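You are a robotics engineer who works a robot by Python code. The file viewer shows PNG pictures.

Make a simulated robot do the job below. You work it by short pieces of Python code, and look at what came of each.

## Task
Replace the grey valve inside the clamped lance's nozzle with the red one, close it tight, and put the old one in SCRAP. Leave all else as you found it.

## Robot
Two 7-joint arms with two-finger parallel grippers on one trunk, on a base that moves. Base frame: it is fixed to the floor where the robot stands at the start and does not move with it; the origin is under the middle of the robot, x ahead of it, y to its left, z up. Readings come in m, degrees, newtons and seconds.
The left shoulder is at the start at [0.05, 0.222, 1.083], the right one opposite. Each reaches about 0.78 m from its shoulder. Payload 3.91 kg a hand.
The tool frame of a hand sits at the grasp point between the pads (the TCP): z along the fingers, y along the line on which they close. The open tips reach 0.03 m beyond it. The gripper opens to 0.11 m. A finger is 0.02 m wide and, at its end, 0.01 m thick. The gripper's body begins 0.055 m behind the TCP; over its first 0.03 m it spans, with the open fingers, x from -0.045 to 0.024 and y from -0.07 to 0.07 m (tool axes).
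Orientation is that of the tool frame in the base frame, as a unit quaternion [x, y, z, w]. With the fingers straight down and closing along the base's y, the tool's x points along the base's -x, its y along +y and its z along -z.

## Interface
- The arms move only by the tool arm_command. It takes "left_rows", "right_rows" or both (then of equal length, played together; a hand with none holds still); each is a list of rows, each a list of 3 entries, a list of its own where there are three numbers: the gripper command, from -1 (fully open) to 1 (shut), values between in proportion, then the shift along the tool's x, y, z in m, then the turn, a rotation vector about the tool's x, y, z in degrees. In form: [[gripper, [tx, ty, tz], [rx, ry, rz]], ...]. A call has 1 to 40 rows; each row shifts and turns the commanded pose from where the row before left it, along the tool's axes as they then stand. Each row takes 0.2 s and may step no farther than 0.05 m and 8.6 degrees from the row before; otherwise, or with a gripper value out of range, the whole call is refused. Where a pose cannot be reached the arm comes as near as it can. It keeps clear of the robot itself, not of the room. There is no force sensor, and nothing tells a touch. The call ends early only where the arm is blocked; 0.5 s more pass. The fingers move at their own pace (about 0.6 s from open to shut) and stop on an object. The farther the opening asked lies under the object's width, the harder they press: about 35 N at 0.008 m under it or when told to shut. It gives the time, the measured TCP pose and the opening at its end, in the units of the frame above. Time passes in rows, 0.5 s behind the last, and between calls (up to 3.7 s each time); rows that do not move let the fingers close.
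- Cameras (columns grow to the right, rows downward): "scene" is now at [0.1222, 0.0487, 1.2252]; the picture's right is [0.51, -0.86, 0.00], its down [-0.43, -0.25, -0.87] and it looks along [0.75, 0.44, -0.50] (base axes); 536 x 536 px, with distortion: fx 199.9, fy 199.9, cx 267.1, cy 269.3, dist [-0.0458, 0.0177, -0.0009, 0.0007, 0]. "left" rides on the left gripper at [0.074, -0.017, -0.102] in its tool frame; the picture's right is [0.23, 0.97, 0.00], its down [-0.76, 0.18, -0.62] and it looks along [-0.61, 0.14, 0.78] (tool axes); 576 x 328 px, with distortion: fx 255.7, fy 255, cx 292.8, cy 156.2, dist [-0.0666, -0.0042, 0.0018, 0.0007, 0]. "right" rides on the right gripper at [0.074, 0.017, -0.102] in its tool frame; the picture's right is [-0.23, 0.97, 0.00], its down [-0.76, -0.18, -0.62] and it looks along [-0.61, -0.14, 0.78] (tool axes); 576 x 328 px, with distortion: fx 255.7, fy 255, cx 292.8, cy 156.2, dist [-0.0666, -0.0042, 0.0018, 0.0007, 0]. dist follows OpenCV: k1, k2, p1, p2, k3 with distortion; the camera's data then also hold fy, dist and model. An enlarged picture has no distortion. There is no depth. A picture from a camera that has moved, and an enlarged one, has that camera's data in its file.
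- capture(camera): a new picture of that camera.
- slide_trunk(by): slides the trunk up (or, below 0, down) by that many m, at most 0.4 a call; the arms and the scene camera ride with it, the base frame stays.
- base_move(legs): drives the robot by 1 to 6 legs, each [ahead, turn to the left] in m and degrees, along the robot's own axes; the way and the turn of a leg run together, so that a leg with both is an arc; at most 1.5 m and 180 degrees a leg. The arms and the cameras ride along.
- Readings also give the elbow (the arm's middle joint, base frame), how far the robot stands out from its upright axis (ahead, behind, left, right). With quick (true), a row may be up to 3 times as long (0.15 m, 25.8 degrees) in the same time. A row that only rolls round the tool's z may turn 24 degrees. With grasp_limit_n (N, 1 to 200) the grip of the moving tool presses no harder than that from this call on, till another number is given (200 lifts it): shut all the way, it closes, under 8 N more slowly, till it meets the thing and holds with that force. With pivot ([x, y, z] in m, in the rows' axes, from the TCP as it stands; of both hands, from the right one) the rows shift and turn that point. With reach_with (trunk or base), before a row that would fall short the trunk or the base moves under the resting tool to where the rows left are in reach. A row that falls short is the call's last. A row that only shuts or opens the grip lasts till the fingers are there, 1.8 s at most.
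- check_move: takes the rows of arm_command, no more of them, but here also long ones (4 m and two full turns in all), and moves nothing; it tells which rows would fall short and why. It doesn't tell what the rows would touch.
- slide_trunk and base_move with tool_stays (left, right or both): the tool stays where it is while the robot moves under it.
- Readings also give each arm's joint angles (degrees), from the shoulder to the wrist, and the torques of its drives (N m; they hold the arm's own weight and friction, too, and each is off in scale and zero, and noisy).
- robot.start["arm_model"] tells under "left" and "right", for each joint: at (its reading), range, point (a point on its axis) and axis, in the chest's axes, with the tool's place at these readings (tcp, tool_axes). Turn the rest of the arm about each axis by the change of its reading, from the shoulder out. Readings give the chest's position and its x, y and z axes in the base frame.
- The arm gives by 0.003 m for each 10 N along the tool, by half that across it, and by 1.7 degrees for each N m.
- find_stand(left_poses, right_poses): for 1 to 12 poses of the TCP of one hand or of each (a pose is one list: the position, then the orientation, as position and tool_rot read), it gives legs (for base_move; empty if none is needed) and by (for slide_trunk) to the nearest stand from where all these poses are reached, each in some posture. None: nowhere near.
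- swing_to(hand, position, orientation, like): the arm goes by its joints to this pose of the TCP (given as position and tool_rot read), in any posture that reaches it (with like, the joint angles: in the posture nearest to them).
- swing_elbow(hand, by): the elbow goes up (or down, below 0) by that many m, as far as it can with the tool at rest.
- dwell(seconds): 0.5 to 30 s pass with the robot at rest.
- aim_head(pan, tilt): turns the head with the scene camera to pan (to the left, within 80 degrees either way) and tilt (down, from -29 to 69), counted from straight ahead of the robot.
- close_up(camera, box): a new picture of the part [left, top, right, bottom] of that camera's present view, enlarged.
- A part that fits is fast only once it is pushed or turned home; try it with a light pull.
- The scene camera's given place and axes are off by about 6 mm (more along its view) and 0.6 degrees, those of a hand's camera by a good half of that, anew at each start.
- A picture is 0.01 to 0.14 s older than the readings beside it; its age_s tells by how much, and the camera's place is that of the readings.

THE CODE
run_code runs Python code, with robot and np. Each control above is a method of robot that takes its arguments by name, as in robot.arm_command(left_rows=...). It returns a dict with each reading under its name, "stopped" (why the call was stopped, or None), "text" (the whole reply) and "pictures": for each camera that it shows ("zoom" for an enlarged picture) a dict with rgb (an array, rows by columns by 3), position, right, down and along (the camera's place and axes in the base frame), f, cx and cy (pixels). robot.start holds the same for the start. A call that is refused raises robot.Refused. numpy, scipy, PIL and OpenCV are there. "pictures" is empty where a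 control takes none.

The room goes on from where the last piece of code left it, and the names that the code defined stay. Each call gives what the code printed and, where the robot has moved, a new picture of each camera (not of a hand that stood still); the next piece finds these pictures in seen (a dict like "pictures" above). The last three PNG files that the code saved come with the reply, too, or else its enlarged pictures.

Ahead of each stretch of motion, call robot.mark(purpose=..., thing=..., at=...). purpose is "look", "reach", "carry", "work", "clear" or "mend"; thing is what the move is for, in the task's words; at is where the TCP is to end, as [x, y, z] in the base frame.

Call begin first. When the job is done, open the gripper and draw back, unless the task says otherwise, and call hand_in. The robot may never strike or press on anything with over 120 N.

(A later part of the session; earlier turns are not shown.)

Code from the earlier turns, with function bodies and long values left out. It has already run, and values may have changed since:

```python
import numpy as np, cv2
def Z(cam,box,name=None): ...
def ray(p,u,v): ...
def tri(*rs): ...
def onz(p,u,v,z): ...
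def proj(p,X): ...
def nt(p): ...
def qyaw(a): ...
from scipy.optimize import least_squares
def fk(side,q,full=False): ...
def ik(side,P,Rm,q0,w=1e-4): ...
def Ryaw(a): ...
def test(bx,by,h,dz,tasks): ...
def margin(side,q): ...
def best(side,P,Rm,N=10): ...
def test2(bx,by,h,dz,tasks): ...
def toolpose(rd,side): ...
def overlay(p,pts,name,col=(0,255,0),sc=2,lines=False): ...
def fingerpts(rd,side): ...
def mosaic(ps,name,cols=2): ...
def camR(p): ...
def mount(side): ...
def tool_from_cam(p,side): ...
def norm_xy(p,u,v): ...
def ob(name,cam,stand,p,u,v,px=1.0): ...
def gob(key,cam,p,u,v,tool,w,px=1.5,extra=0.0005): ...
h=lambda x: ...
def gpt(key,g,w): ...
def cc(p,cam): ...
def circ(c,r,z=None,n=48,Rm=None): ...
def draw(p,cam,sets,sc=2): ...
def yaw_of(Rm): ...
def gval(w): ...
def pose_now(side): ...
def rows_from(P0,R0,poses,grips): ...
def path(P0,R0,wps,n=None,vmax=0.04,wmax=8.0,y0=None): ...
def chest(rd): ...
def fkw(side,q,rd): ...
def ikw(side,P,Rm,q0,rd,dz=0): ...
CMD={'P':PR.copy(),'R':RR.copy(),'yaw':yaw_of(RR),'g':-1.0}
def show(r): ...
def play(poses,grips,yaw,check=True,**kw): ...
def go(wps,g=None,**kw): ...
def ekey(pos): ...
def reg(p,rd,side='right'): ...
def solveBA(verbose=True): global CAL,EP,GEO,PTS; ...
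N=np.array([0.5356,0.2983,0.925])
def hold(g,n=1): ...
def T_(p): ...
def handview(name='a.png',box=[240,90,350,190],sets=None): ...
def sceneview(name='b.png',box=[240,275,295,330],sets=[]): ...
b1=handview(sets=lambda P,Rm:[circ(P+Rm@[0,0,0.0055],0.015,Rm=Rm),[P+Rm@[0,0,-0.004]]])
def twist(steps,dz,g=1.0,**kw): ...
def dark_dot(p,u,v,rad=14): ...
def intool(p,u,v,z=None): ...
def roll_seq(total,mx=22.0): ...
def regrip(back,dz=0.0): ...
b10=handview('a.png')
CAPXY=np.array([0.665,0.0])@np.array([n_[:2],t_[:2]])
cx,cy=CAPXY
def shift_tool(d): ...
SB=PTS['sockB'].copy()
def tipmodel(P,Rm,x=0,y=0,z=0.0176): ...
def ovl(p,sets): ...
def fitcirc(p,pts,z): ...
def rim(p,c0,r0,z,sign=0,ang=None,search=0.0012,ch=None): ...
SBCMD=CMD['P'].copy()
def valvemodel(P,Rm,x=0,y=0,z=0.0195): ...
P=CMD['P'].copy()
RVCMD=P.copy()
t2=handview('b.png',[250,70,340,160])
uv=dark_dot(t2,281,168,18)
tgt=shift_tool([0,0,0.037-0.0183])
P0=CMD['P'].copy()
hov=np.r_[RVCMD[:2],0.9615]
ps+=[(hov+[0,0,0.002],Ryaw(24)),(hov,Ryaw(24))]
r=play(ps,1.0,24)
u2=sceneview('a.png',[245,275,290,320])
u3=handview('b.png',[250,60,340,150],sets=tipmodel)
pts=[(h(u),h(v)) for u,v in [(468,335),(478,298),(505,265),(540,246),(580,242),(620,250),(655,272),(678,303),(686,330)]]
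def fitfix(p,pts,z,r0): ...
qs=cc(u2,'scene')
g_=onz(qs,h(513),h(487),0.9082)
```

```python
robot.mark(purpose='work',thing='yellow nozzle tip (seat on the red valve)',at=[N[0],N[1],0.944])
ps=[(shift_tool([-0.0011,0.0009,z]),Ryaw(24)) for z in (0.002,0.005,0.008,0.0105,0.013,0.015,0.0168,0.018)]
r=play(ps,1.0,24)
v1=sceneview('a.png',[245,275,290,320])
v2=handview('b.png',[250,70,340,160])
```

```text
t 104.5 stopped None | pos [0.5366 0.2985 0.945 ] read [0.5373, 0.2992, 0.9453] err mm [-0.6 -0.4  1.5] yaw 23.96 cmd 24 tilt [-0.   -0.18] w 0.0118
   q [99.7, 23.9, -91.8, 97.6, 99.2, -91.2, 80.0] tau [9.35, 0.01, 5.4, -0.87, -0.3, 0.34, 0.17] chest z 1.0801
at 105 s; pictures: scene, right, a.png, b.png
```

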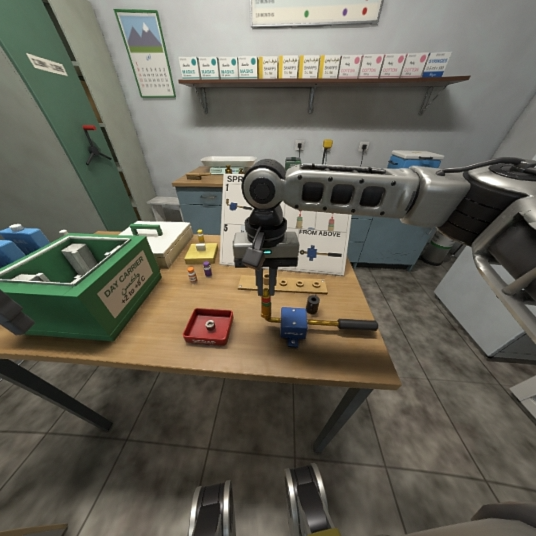

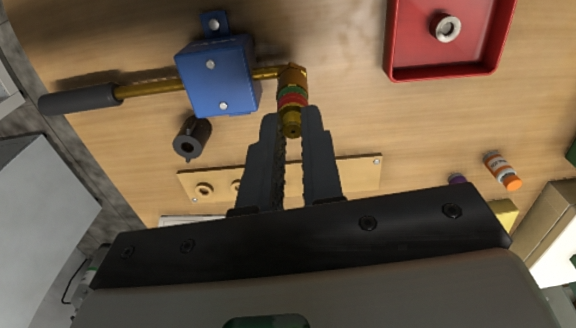

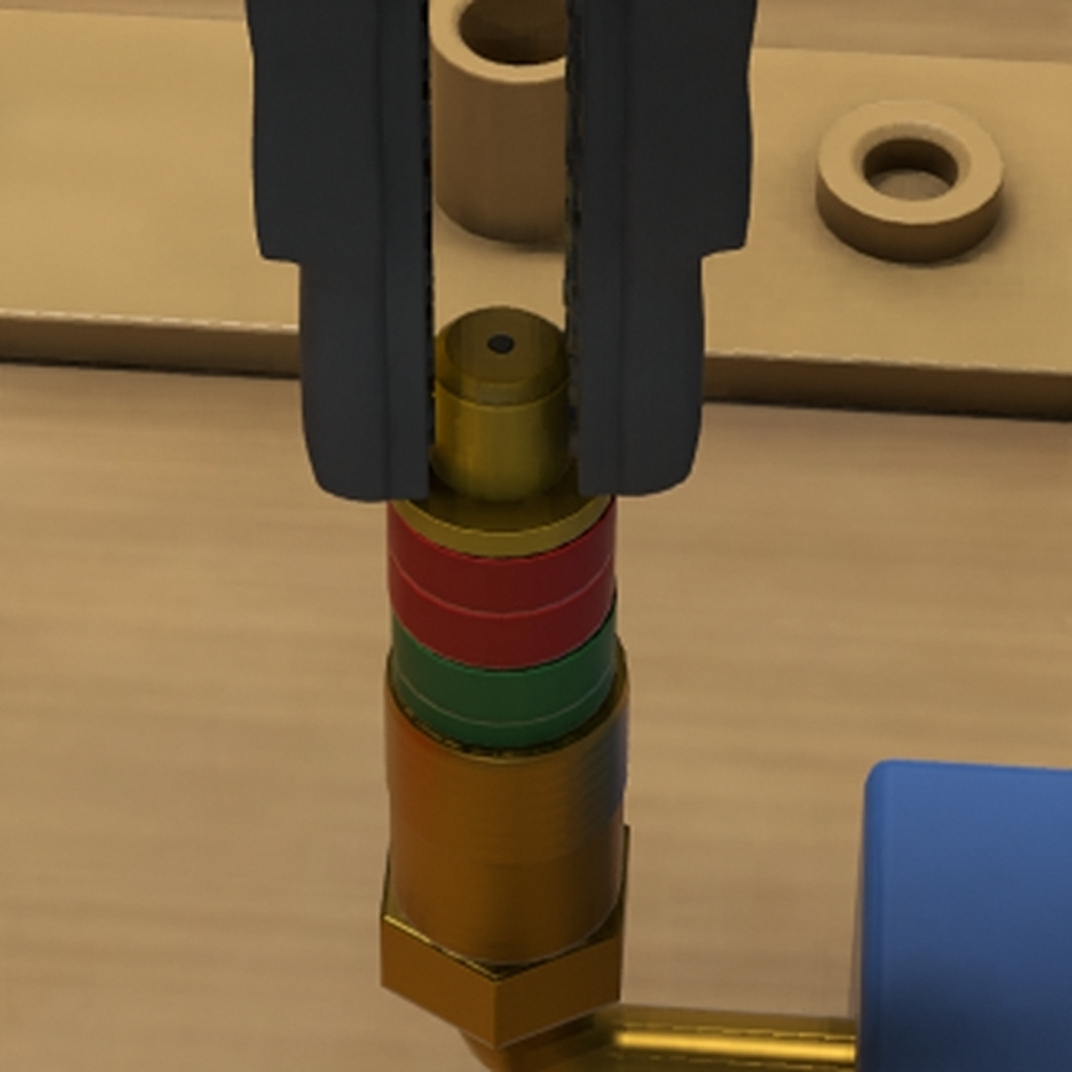

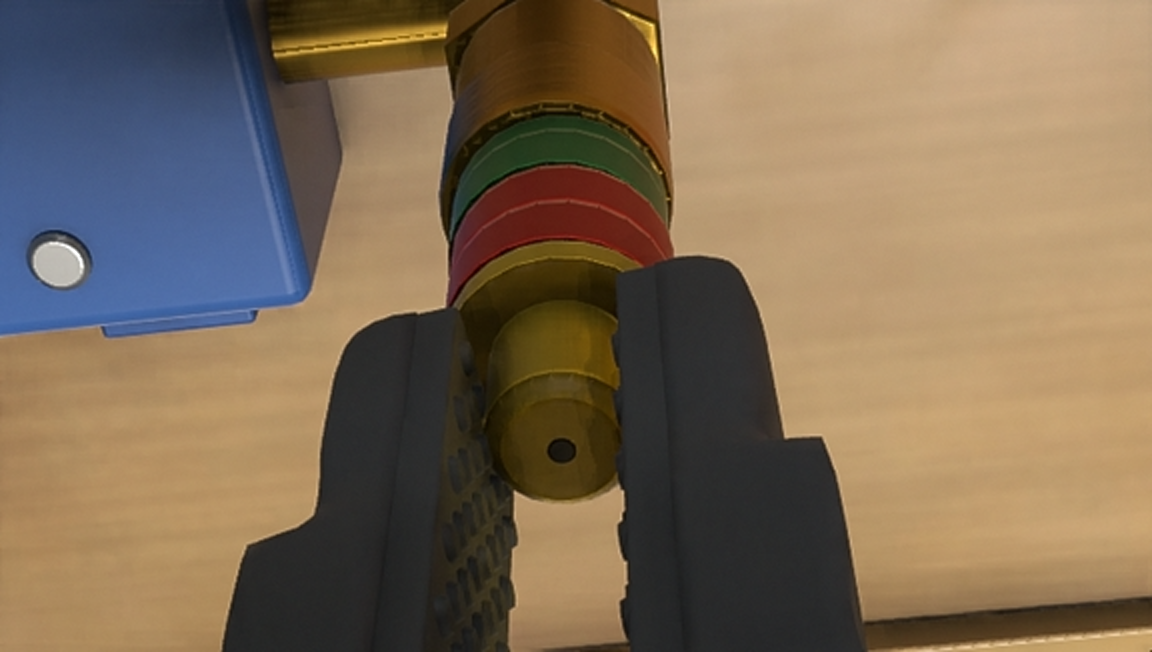

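```python
robot.mark(purpose='clear',thing='yellow nozzle tip',at=[N[0],N[1],0.975])
P=shift_tool([0.0006,-0.0006,-0.0022])
r=play([(P,CMD['R']),(P,CMD['R']),(P,CMD['R'])],[1.0,1.0,gval(0.04)],24)
robot.mark(purpose='reach',thing='nozzle cap',at=[cx,cy,0.845])
mid=0.45*N[:2]+0.55*CAPXY
ps=[(P+[0,0,z],CMD['R']) for z in (0.005,0.016)]
ps+=path(ps[-1][0],CMD['R'],[(P+[0.008,-0.008,0.034],42),([mid[0],mid[1],0.972],110),([cx-0.003,cy+0.003,0.92],180),([cx,cy,0.886],202)],y0=24)
print(len(ps))
r=play(ps,[gval(0.04)]*5+[gval(0.06)]*(len(ps)-5),202,grasp_limit_n=200)
w1=sceneview('a.png',[245,275,290,320])
w2=handview('b.png',[240,60,350,170])
pts=rim(w2,(0,0),0.015,0.0435,search=0.0018,ang=np.r_[np.arange(-60,-10,8),np.arange(50,100,8),np.arange(110,140,8),np.arange(-140,-70,8)])
for z in (0.0425,0.0435,0.0445): print('cap',z,fitcirc(w2,pts,z))
```

```text
t 105.4 stopped None | pos [0.538  0.2974 0.9438] read [0.5367, 0.2973, 0.9433] err mm [ 1.1 -0.6 -1.9] yaw 24.05 cmd 24 tilt [-0.09 -0.15] w 0.0398
   q [99.6, 24.1, -91.8, 98.1, 99.0, -91.0, 80.2] tau [11.56, -0.14, 7.1, -1.01, -0.08, 0.13, 0.1] chest z 1.0799
25
t 110.8 stopped None | pos [0.6313 0.2049 0.884 ] read [0.6319, 0.2049, 0.8828] err mm [-1.1 -0.6 -2. ] yaw 202.2 cmd 202 tilt [-0.15 -0.3 ] w 0.06
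   q [88.9, 42.7, -88.9, 98.5, 89.4, -90.7, -116.1] tau [11.4, -0.42, 7.38, 0.17, -0.13, 0.07, 0.14] chest z 1.0757
cap 0.0425 [ 0.32 -0.04 15.35  0.26]
cap 0.0435 [-0.23 -0.17 15.46  0.26]
cap 0.0445 [-0.77 -0.3  15.56  0.26]
at 111 s; pictures: scene, right, a.png, b.png
```

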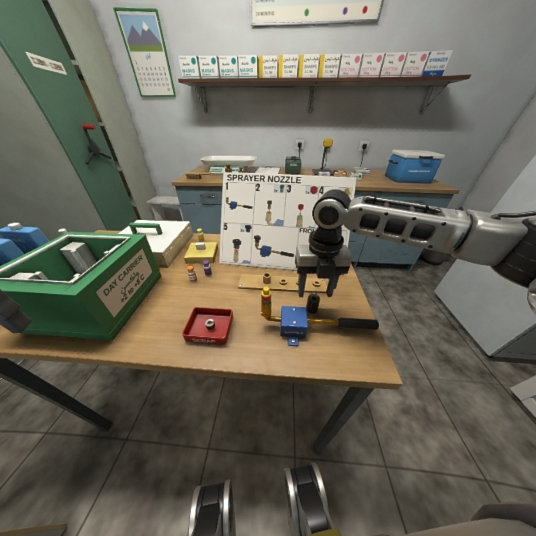

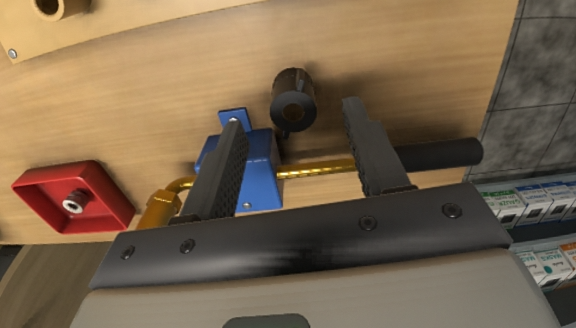

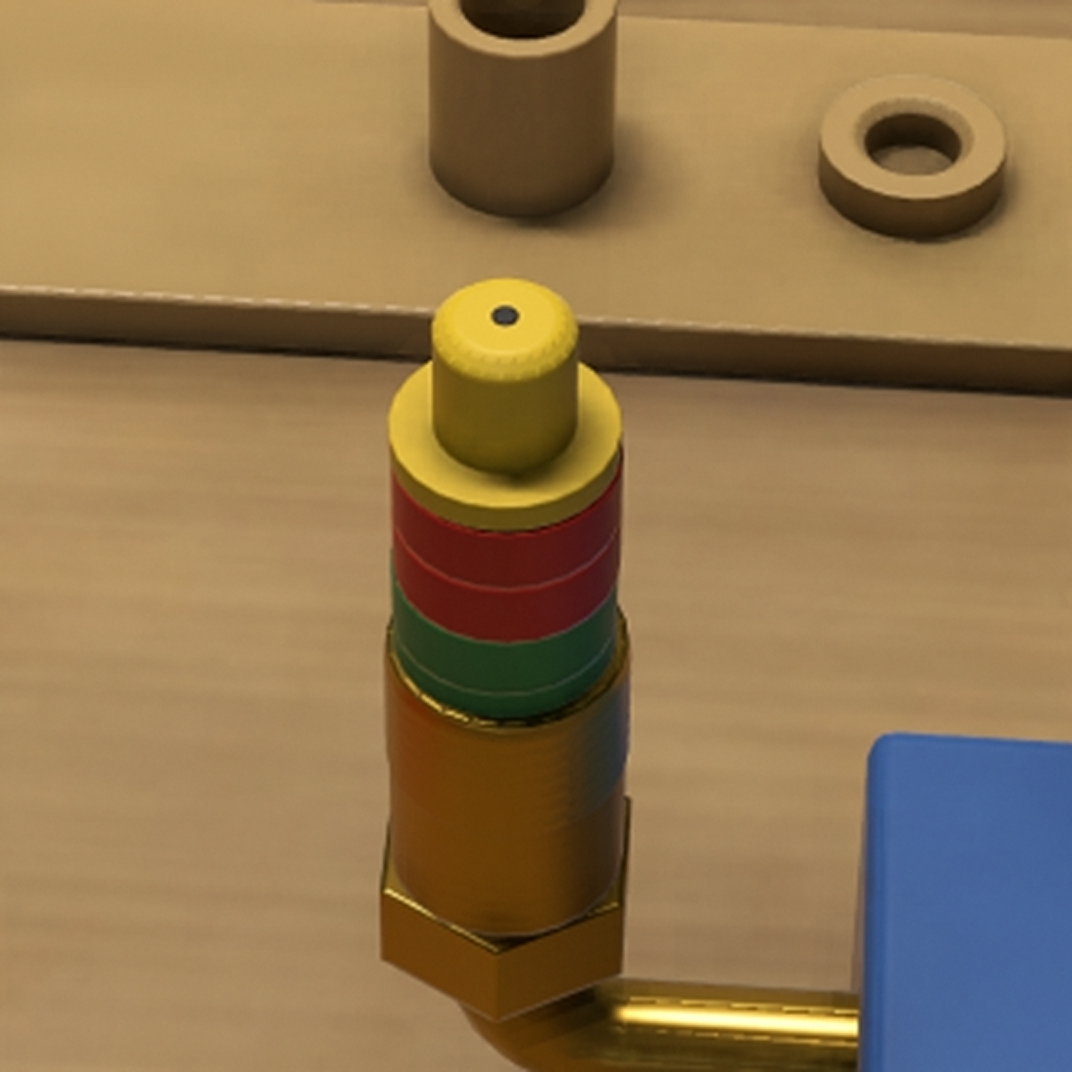

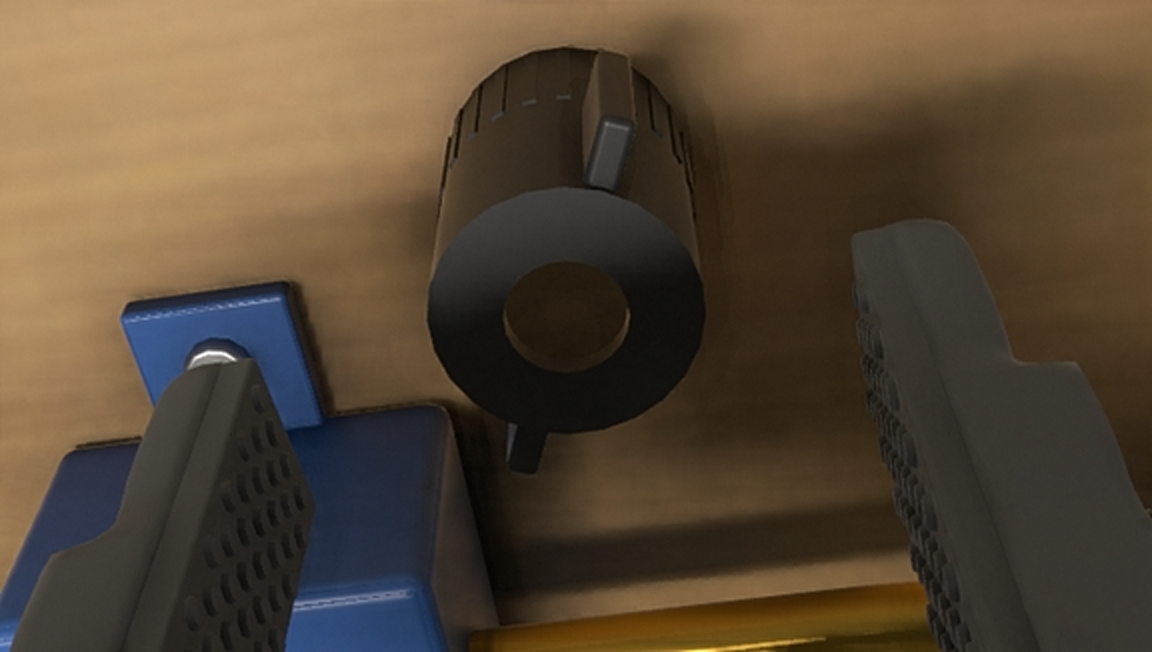

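```python
tgt=shift_tool([0,-0.0001,0.043-0.0048]);tgt[:2]=CMD['P'][:2]
ps=path(CMD['P'],CMD['R'],[(tgt,202)],y0=202,vmax=0.011)
r=play(ps+[ps[-1]],[gval(0.06)]*len(ps)+[1.0],202)
capmodel=lambda P,Rm:[circ(P+Rm@[0,0,0.0048],0.0152,Rm=Rm),circ(P+Rm@[0,0,0.0453],0.0152,Rm=Rm)]
x1=handview('c.png',[240,90,350,190],sets=capmodel)
assert 0.028<r['right_grip_width']<0.032
robot.mark(purpose='carry',thing='nozzle cap',at=[N[0],N[1],0.927])
P0=CMD['P'].copy();NC=np.array([0.5362,0.2982]);hov=np.r_[NC,0.982]
ps=[(P0+[0,0,z],CMD['R']) for z in (0.004,0.014)]
ps+=path(ps[-1][0],CMD['R'],[(P0+[-0.003,0.003,0.075],212),([0.59,0.246,0.988],240),([hov[0]+0.008,hov[1]-0.008,0.996],264),(hov+[0,0,0.005],268)],y0=202,vmax=0.028)
ps+=[(hov+[0,0,0.002],Ryaw(268)),(hov,Ryaw(268))]
print(len(ps))
r=play(ps,1.0,268)
x2=sceneview('a.png',[240,275,295,330])
x3=handview('b.png',[230,50,350,170],sets=capmodel)
```

```text
t 112.9 stopped None | pos [0.6342 0.2056 0.8457] read [0.6316, 0.2056, 0.8465] err mm [ 1.7  0.1 -2.1] yaw 202.08 cmd 202 tilt [-0.2  -0.27] w 0.0297
   q [84.8, 42.4, -90.4, 97.8, 85.8, -86.9, -116.3] tau [11.64, -0.07, 7.27, 0.34, -0.06, 0.06, 0.08] chest z 1.0757
15
t 116.2 stopped None | pos [0.5362 0.2993 0.9787] read [0.5345, 0.298, 0.9803] err mm [ 0.   1.1 -3.3] yaw 267.98 cmd 268 tilt [-0.08 -0.07] w 0.0297
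   q [96.4, 23.0, -80.8, 96.5, 97.4, -101.1, -163.1] tau [11.8, 0.63, 6.99, -0.26, -0.12, 0.17, 0.1] chest z 1.0786
at 116 s; pictures: scene, right, c.png, a.png, b.png
```

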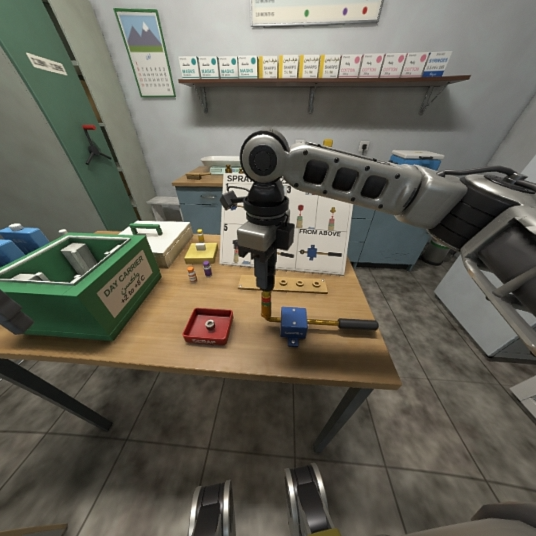

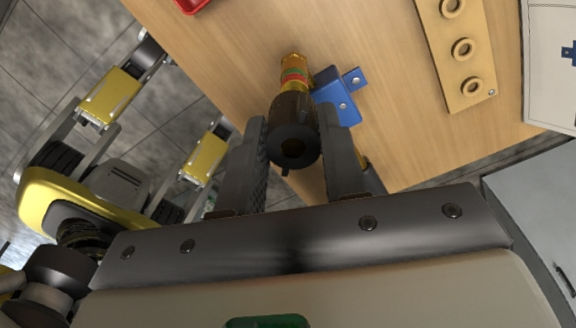

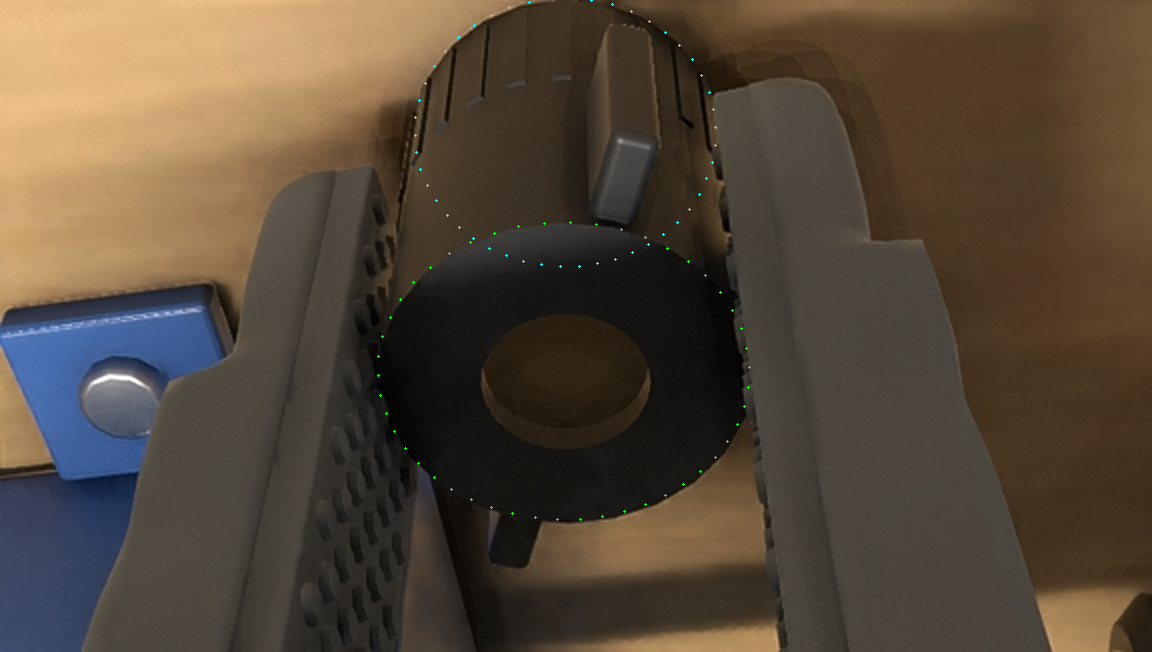

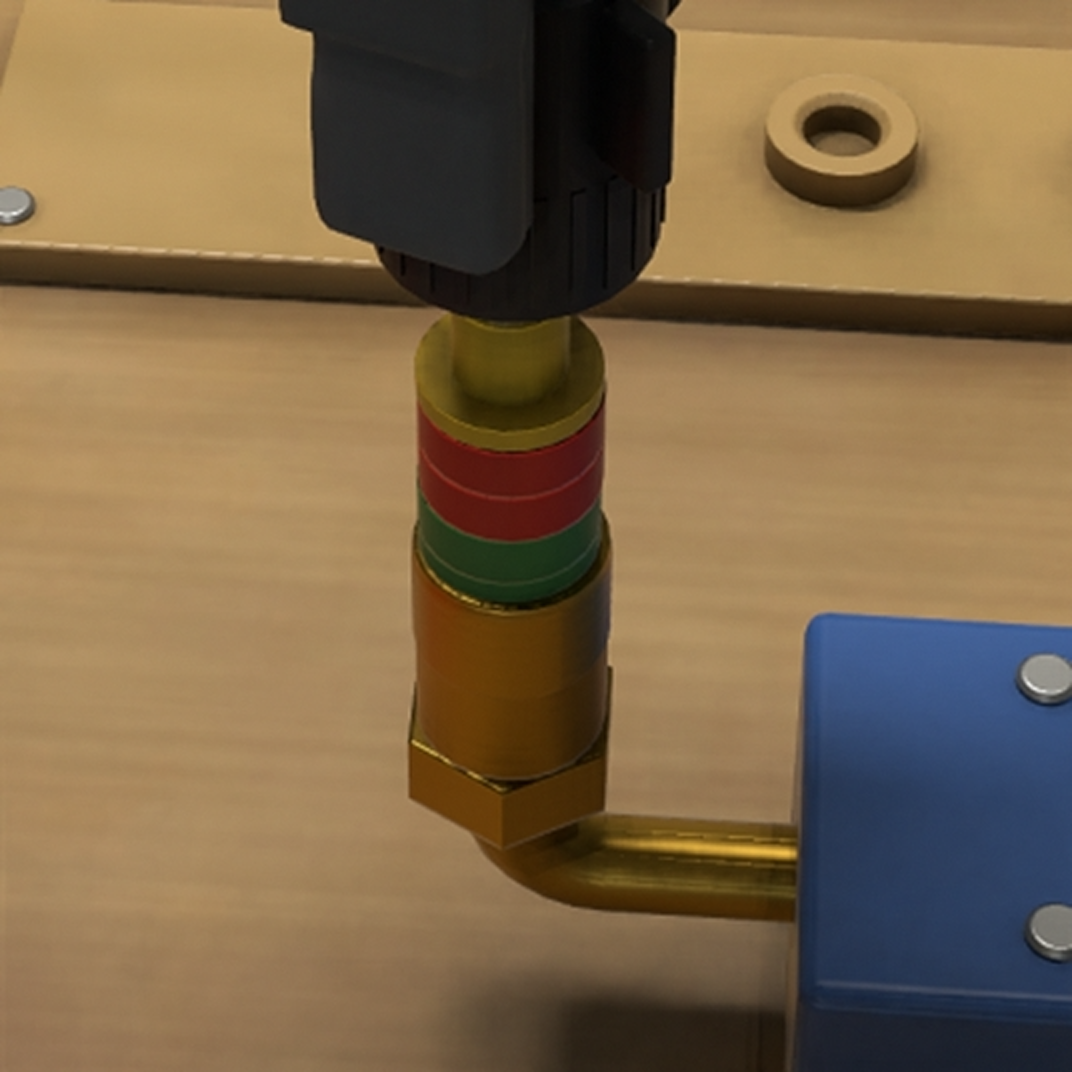

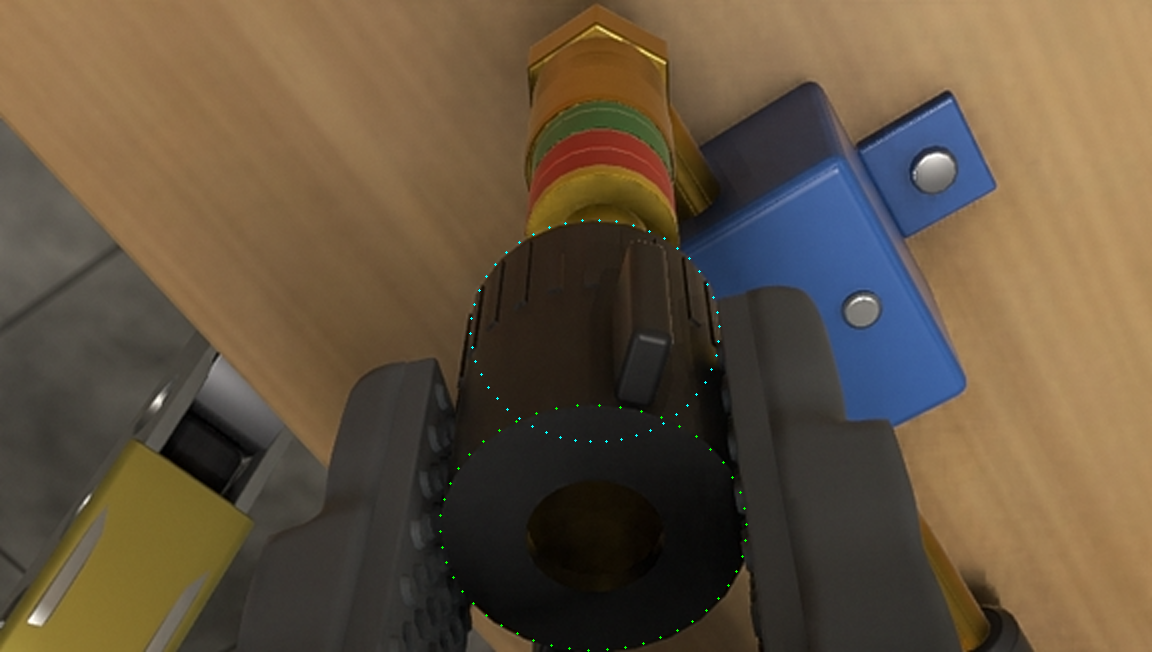

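```python
P=CMD['P']+[0.0005,0.0007,0]
ps=[(P-[0,0,z],Ryaw(268)) for z in (0.003,0.009,0.015,0.020,0.023,0.026,0.028)]
r=play(ps,1.0,268)
y1=sceneview('a.png',[240,275,295,330])
y2=handview('b.png',[240,70,350,190],sets=capmodel)
```

```text
t 117.9 stopped None | pos [0.5371 0.3002 0.9518] read [0.5368, 0.2988, 0.951] err mm [ 0.4  1.3 -2.2] yaw 267.89 cmd 268 tilt [ 0.02 -0.07] w 0.0297
   q [93.8, 23.6, -83.2, 97.7, 94.7, -97.8, -163.0] tau [11.71, 0.5, 7.0, -0.55, -0.13, 0.16, 0.07] chest z 1.0813
at 118 s; pictures: scene, right, a.png, b.png
```

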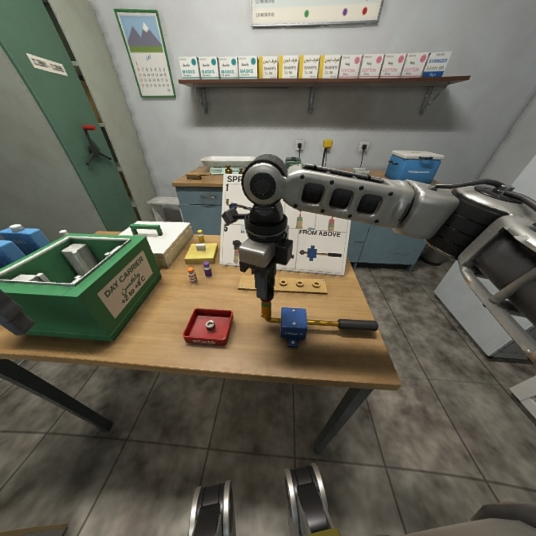

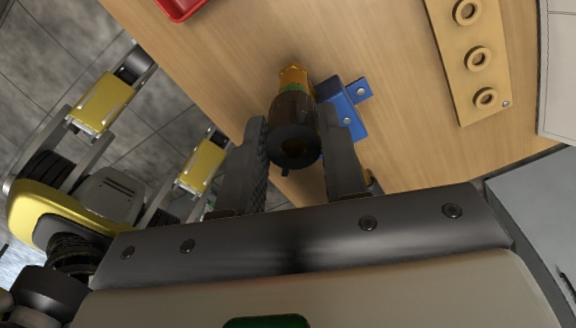

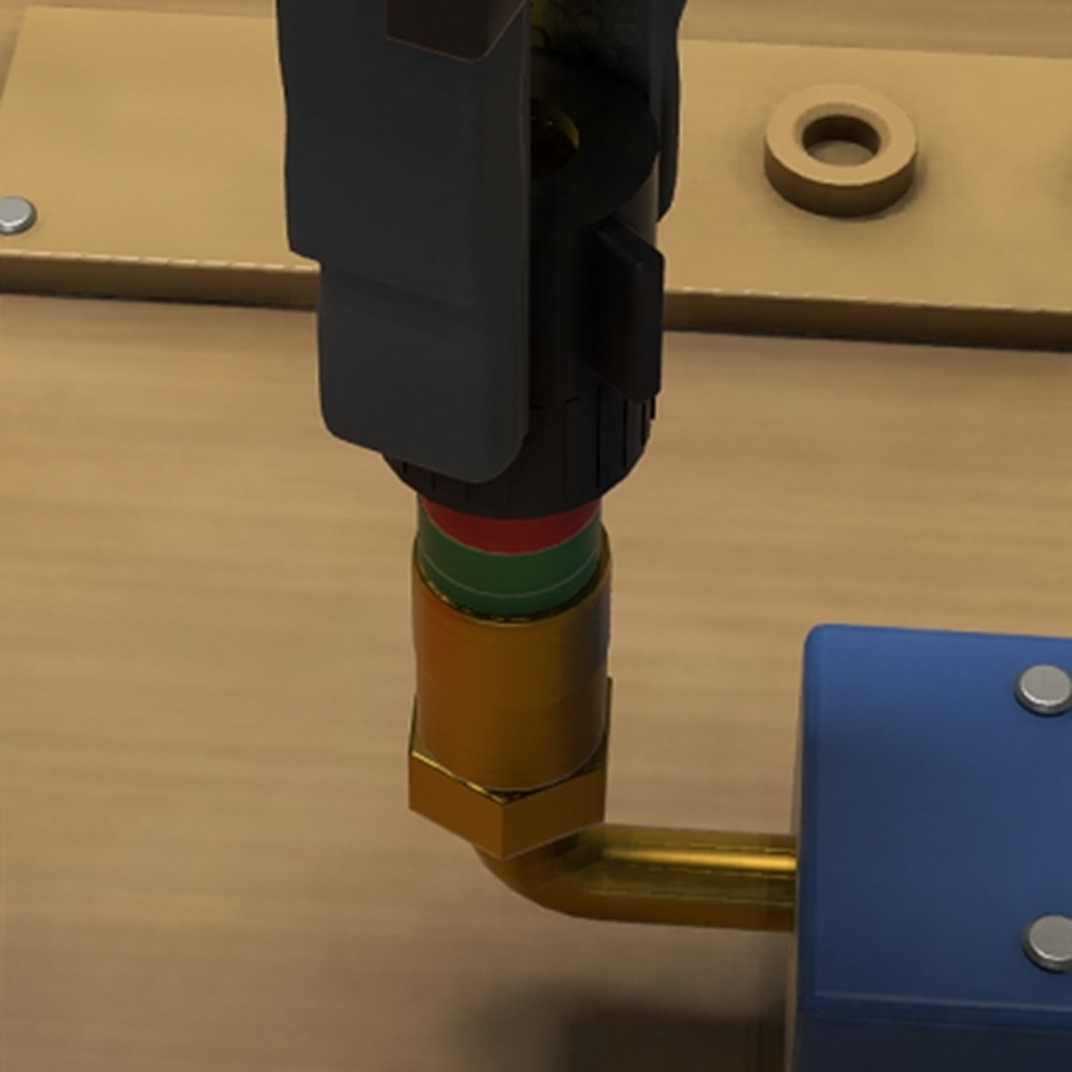

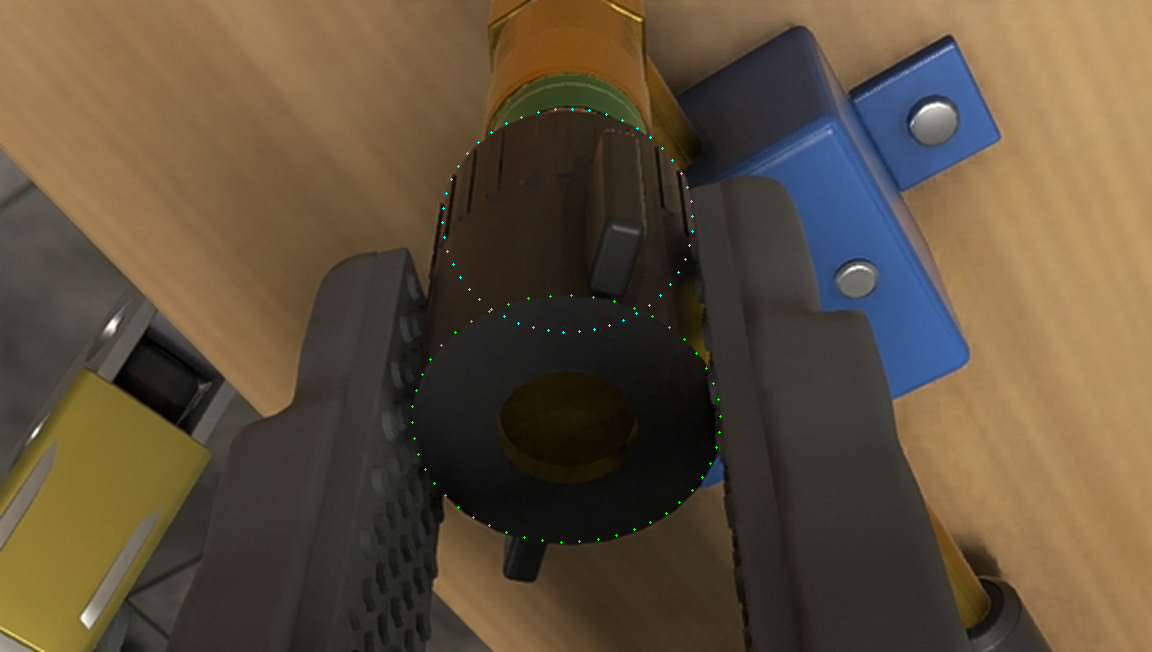

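```python
P=CMD['P'].copy()
ps=[(np.r_[P[:2]-[0.0003,0.0002],z],Ryaw(268)) for z in (0.950,0.944,0.938,0.934,0.931,0.9285,0.9268,0.9255)]
r=play(ps,1.0,268)
y3=sceneview('a.png',[240,275,295,330])
y4=handview('b.png',[240,90,350,190],sets=capmodel)
def tipz(p,v0=205):
    g=p['rgb'].astype(float);Y=g[:,:,0]+g[:,:,1]-2*g[:,:,2]
    W=cv2.GaussianBlur(Y,(0,0),3)-cv2.GaussianBlur(Y,(0,0),10)
    sub=W[180:235,265:297];v,u=np.unravel_index(np.argmin(sub),sub.shape)
    uv=dark_dot(p,u+265,v+180,12);return uv,intool(p,*uv)*1000
print(tipz(y4),tipz(b1),tipz(b10))
```

```text
t 119.8 stopped None | pos [0.5366 0.2976 0.9265] read [0.5357, 0.2989, 0.9271] err mm [ 0.2 -1.1  1. ] yaw 267.86 cmd 268 tilt [0.16 0.13] w 0.0297
   q [91.1, 24.0, -84.7, 98.7, 91.8, -95.6, -162.8] tau [9.18, 0.13, 5.25, -0.14, 0.04, 0.2, -0.01] chest z 1.0813
((np.float64(280.3037037037037), np.float64(202.68148148148148)), array([ 0.033 , -0.1378,  1.4698])) ((np.float64(280.42446043165467), np.float64(225.45323741007195)), array([ 0.021 , -0.0877, -4.2942])) ((np.float64(280.6962962962963), np.float64(206.34814814814814)), array([ 0.0171, -0.0714,  0.5156]))
at 120 s; pictures: scene, right, a.png, b.png
```

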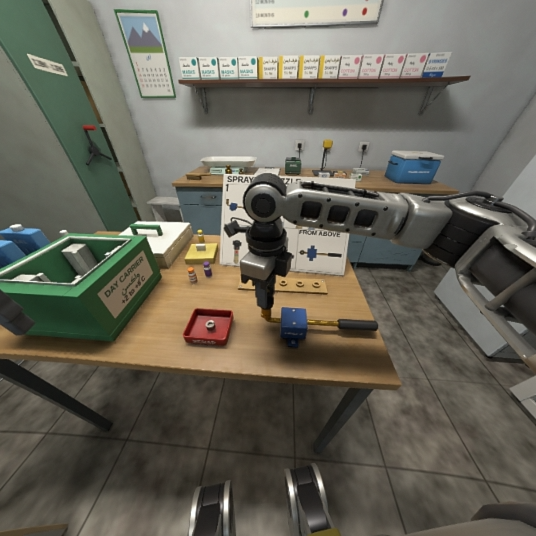

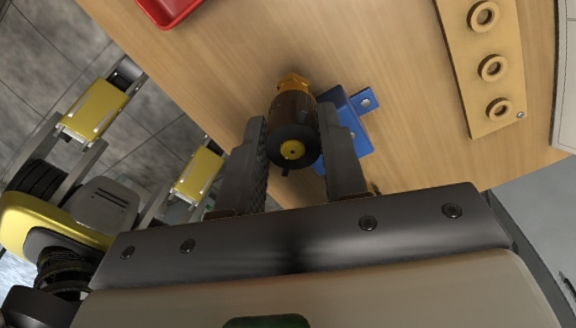

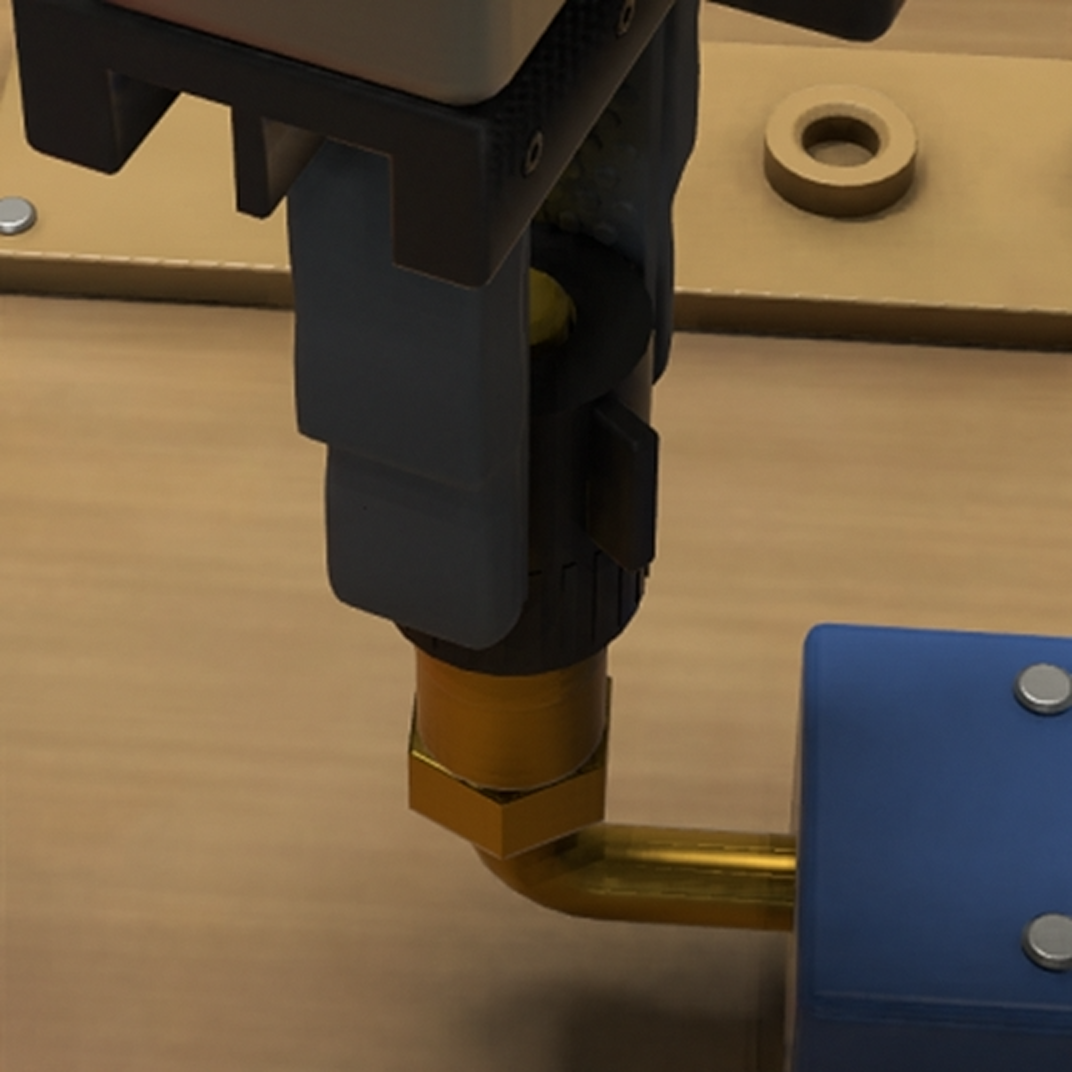

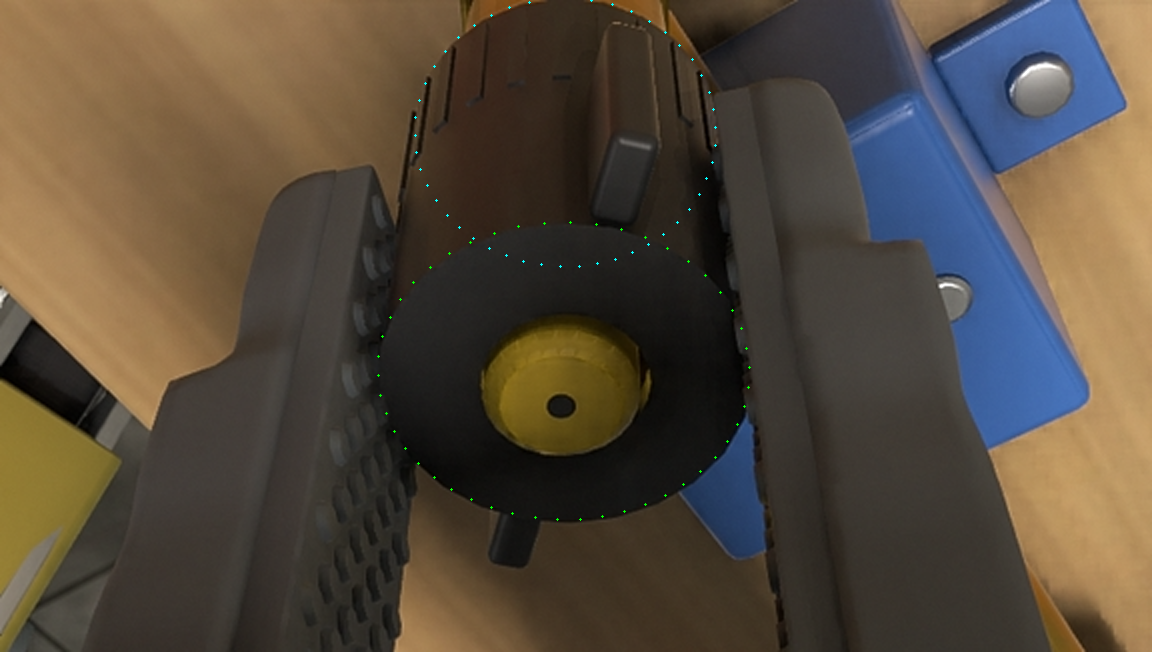

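```python
robot.mark(purpose='work',thing='nozzle cap (screw tight)',at=[N[0],N[1],0.9195])
r=twist([-3]+[-8.4]*38+[-3.8],-0.0012);CW=326.0
z1_=handview('b.png',[240,90,350,190],sets=capmodel);print(tipz(z1_))
```

```text
t 128.2 stopped None | pos [0.5348 0.2993 0.9258] read [0.5366, 0.2973, 0.9246] err mm [-1.6  0.6  1.5] yaw -57.82 cmd -58.0 tilt [0.01 0.24] w 0.0297
   q [96.4, 24.4, -91.2, 99.0, 95.9, -90.3, 162.8] tau [10.19, -0.07, 5.48, -0.58, -0.08, 0.11, 0.19] chest z 1.0794
((np.float64(281.0), np.float64(208.33076923076922)), array([ 0.0052, -0.0216,  0.0042]))
at 128 s; pictures: scene, right, b.png
```

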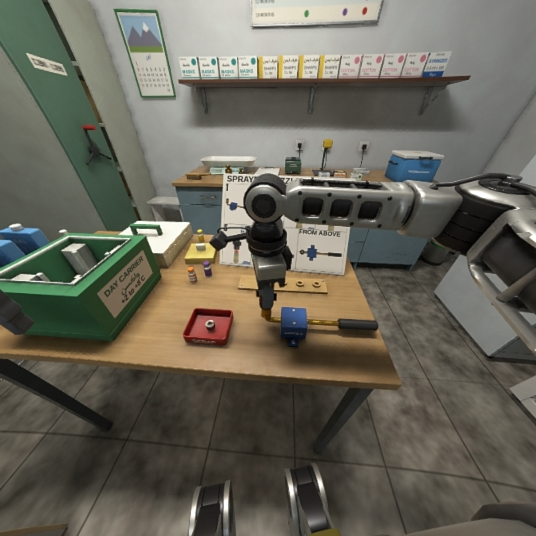

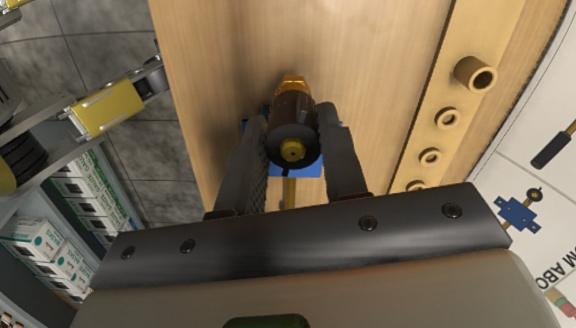

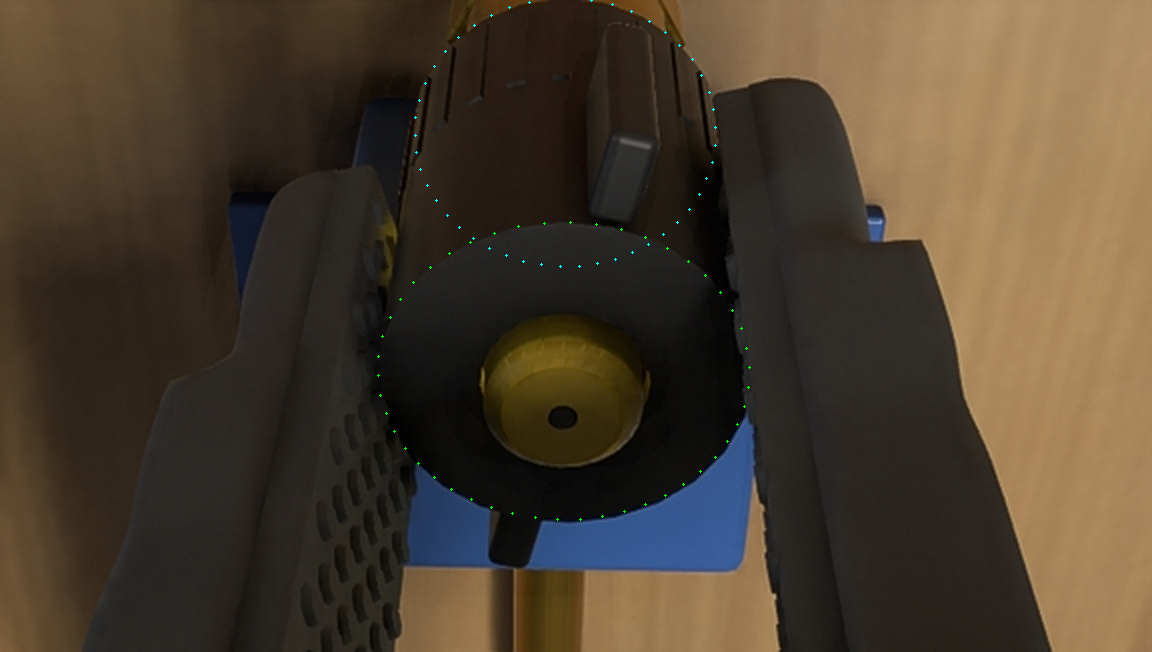

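```python
CMD['P']=CMD['P']  # unchanged
def regrip2(back,dz):
    go_=gval(0.06);P=CMD['P']+[0,0,dz];y=CMD['yaw'];ps=[(P,Ryaw(y)),(P,Ryaw(y))];gs=[1.0,go_]
    for s in roll_seq(back): y+=s;ps.append((P,Ryaw(y)));gs.append(go_)
    ps.append((P,Ryaw(y)));gs.append(1.0)
    return play(ps,gs,y)
r=regrip2(326,0.0022)
z2_=handview('a.png',[240,90,350,190],sets=capmodel);print(tipz(z2_))
assert 0.028<r['right_grip_width']<0.032
r=twist([-3]+[-8.4]*38+[-3.8],-0.0022);CW+=326
z3_=handview('b.png',[240,90,350,190],sets=capmodel);print(tipz(z3_))
```

```text
t 133.3 stopped None | pos [0.536  0.2991 0.9262] read [0.5353, 0.2986, 0.9264] err mm [-0.4  0.4 -0.3] yaw 267.76 cmd 268.0 tilt [-0.1   0.06] w 0.0297
   q [90.5, 24.2, -84.5, 98.8, 91.5, -95.5, -162.7] tau [12.04, 0.08, 7.13, -0.31, -0.15, 0.03, 0.12] chest z 1.0827
((np.float64(279.37226277372264), np.float64(204.46715328467153)), array([ 0.0678, -0.2806,  1.0003]))
t 141.6 stopped None | pos [0.5349 0.2991 0.9244] read [0.5348, 0.2982, 0.9232] err mm [-1.5  0.4  0.1] yaw -58.06 cmd -58.0 tilt [-0.29 -0.02] w 0.0296
   q [92.2, 24.2, -87.1, 98.7, 92.8, -93.4, 163.0] tau [9.84, -0.21, 5.71, -1.02, -0.43, 0.27, 0.16] chest z 1.0845
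((np.float64(280.0148148148148), np.float64(210.45925925925926)), array([ 0.0412, -0.1714, -0.5445]))
at 142 s; pictures: scene, a.png, b.png
```

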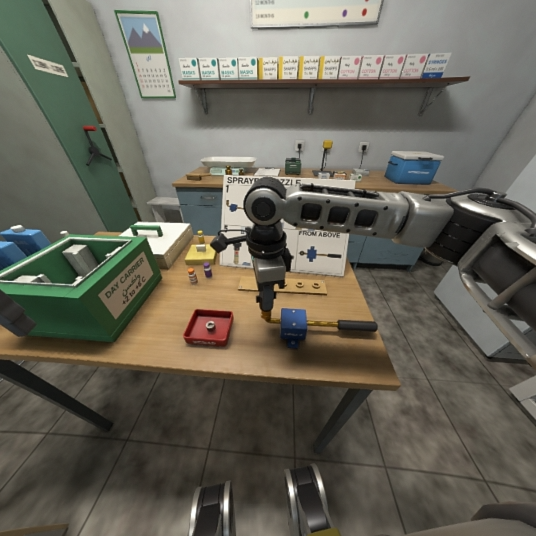

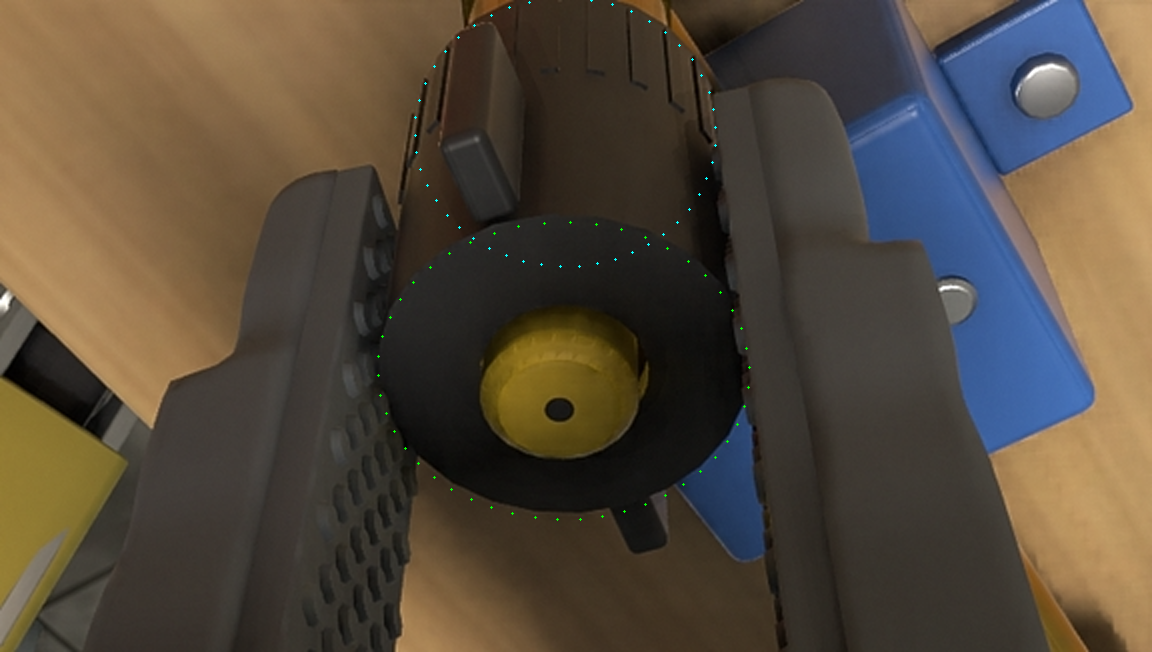

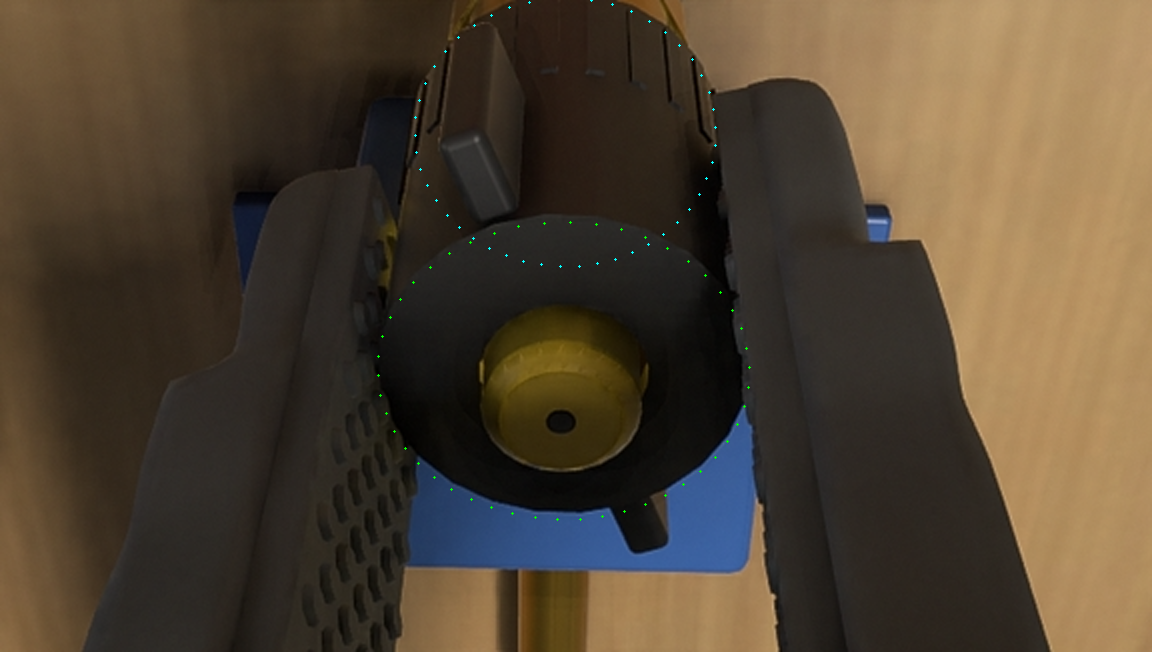

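```python
r=regrip2(330,0.0008)
z4_=handview('a.png',[240,90,350,190],sets=capmodel);print(tipz(z4_))
assert 0.028<r['right_grip_width']<0.032
r=twist([-4]+[-8.45]*38+[-4.9],-0.0020);CW+=330
z5_=handview('b.png',[240,90,350,190],sets=capmodel);print(tipz(z5_))
```

```text
t 146.7 stopped None | pos [0.5357 0.2988 0.9222] read [0.5372, 0.2982, 0.9227] err mm [-0.7  0.1 -2.9] yaw 272.11 cmd 272.0 tilt [-0.01 -0.05] w 0.0296
   q [90.2, 24.1, -84.6, 98.9, 91.1, -95.4, -166.9] tau [12.18, -0.66, 7.3, -0.43, -0.03, -0.11, 0.08] chest z 1.0826
((np.float64(279.0507246376812), np.float64(215.67391304347825)), array([ 0.0754, -0.3115, -1.8712]))
t 155.1 stopped None | pos [0.5353 0.2997 0.9215] read [0.535, 0.2989, 0.9201] err mm [-1.1  1.  -1.6] yaw -58.05 cmd -58.0 tilt [ 0.02 -0.07] w 0.0296
   q [91.3, 24.2, -86.8, 98.9, 91.8, -93.6, 163.1] tau [10.43, -0.02, 6.4, -1.47, -0.52, 0.38, 0.13] chest z 1.0855
((np.float64(279.74074074074076), np.float64(222.11851851851853)), array([ 0.0471, -0.196 , -3.4763]))
at 155 s; pictures: scene, right, a.png, b.png
```

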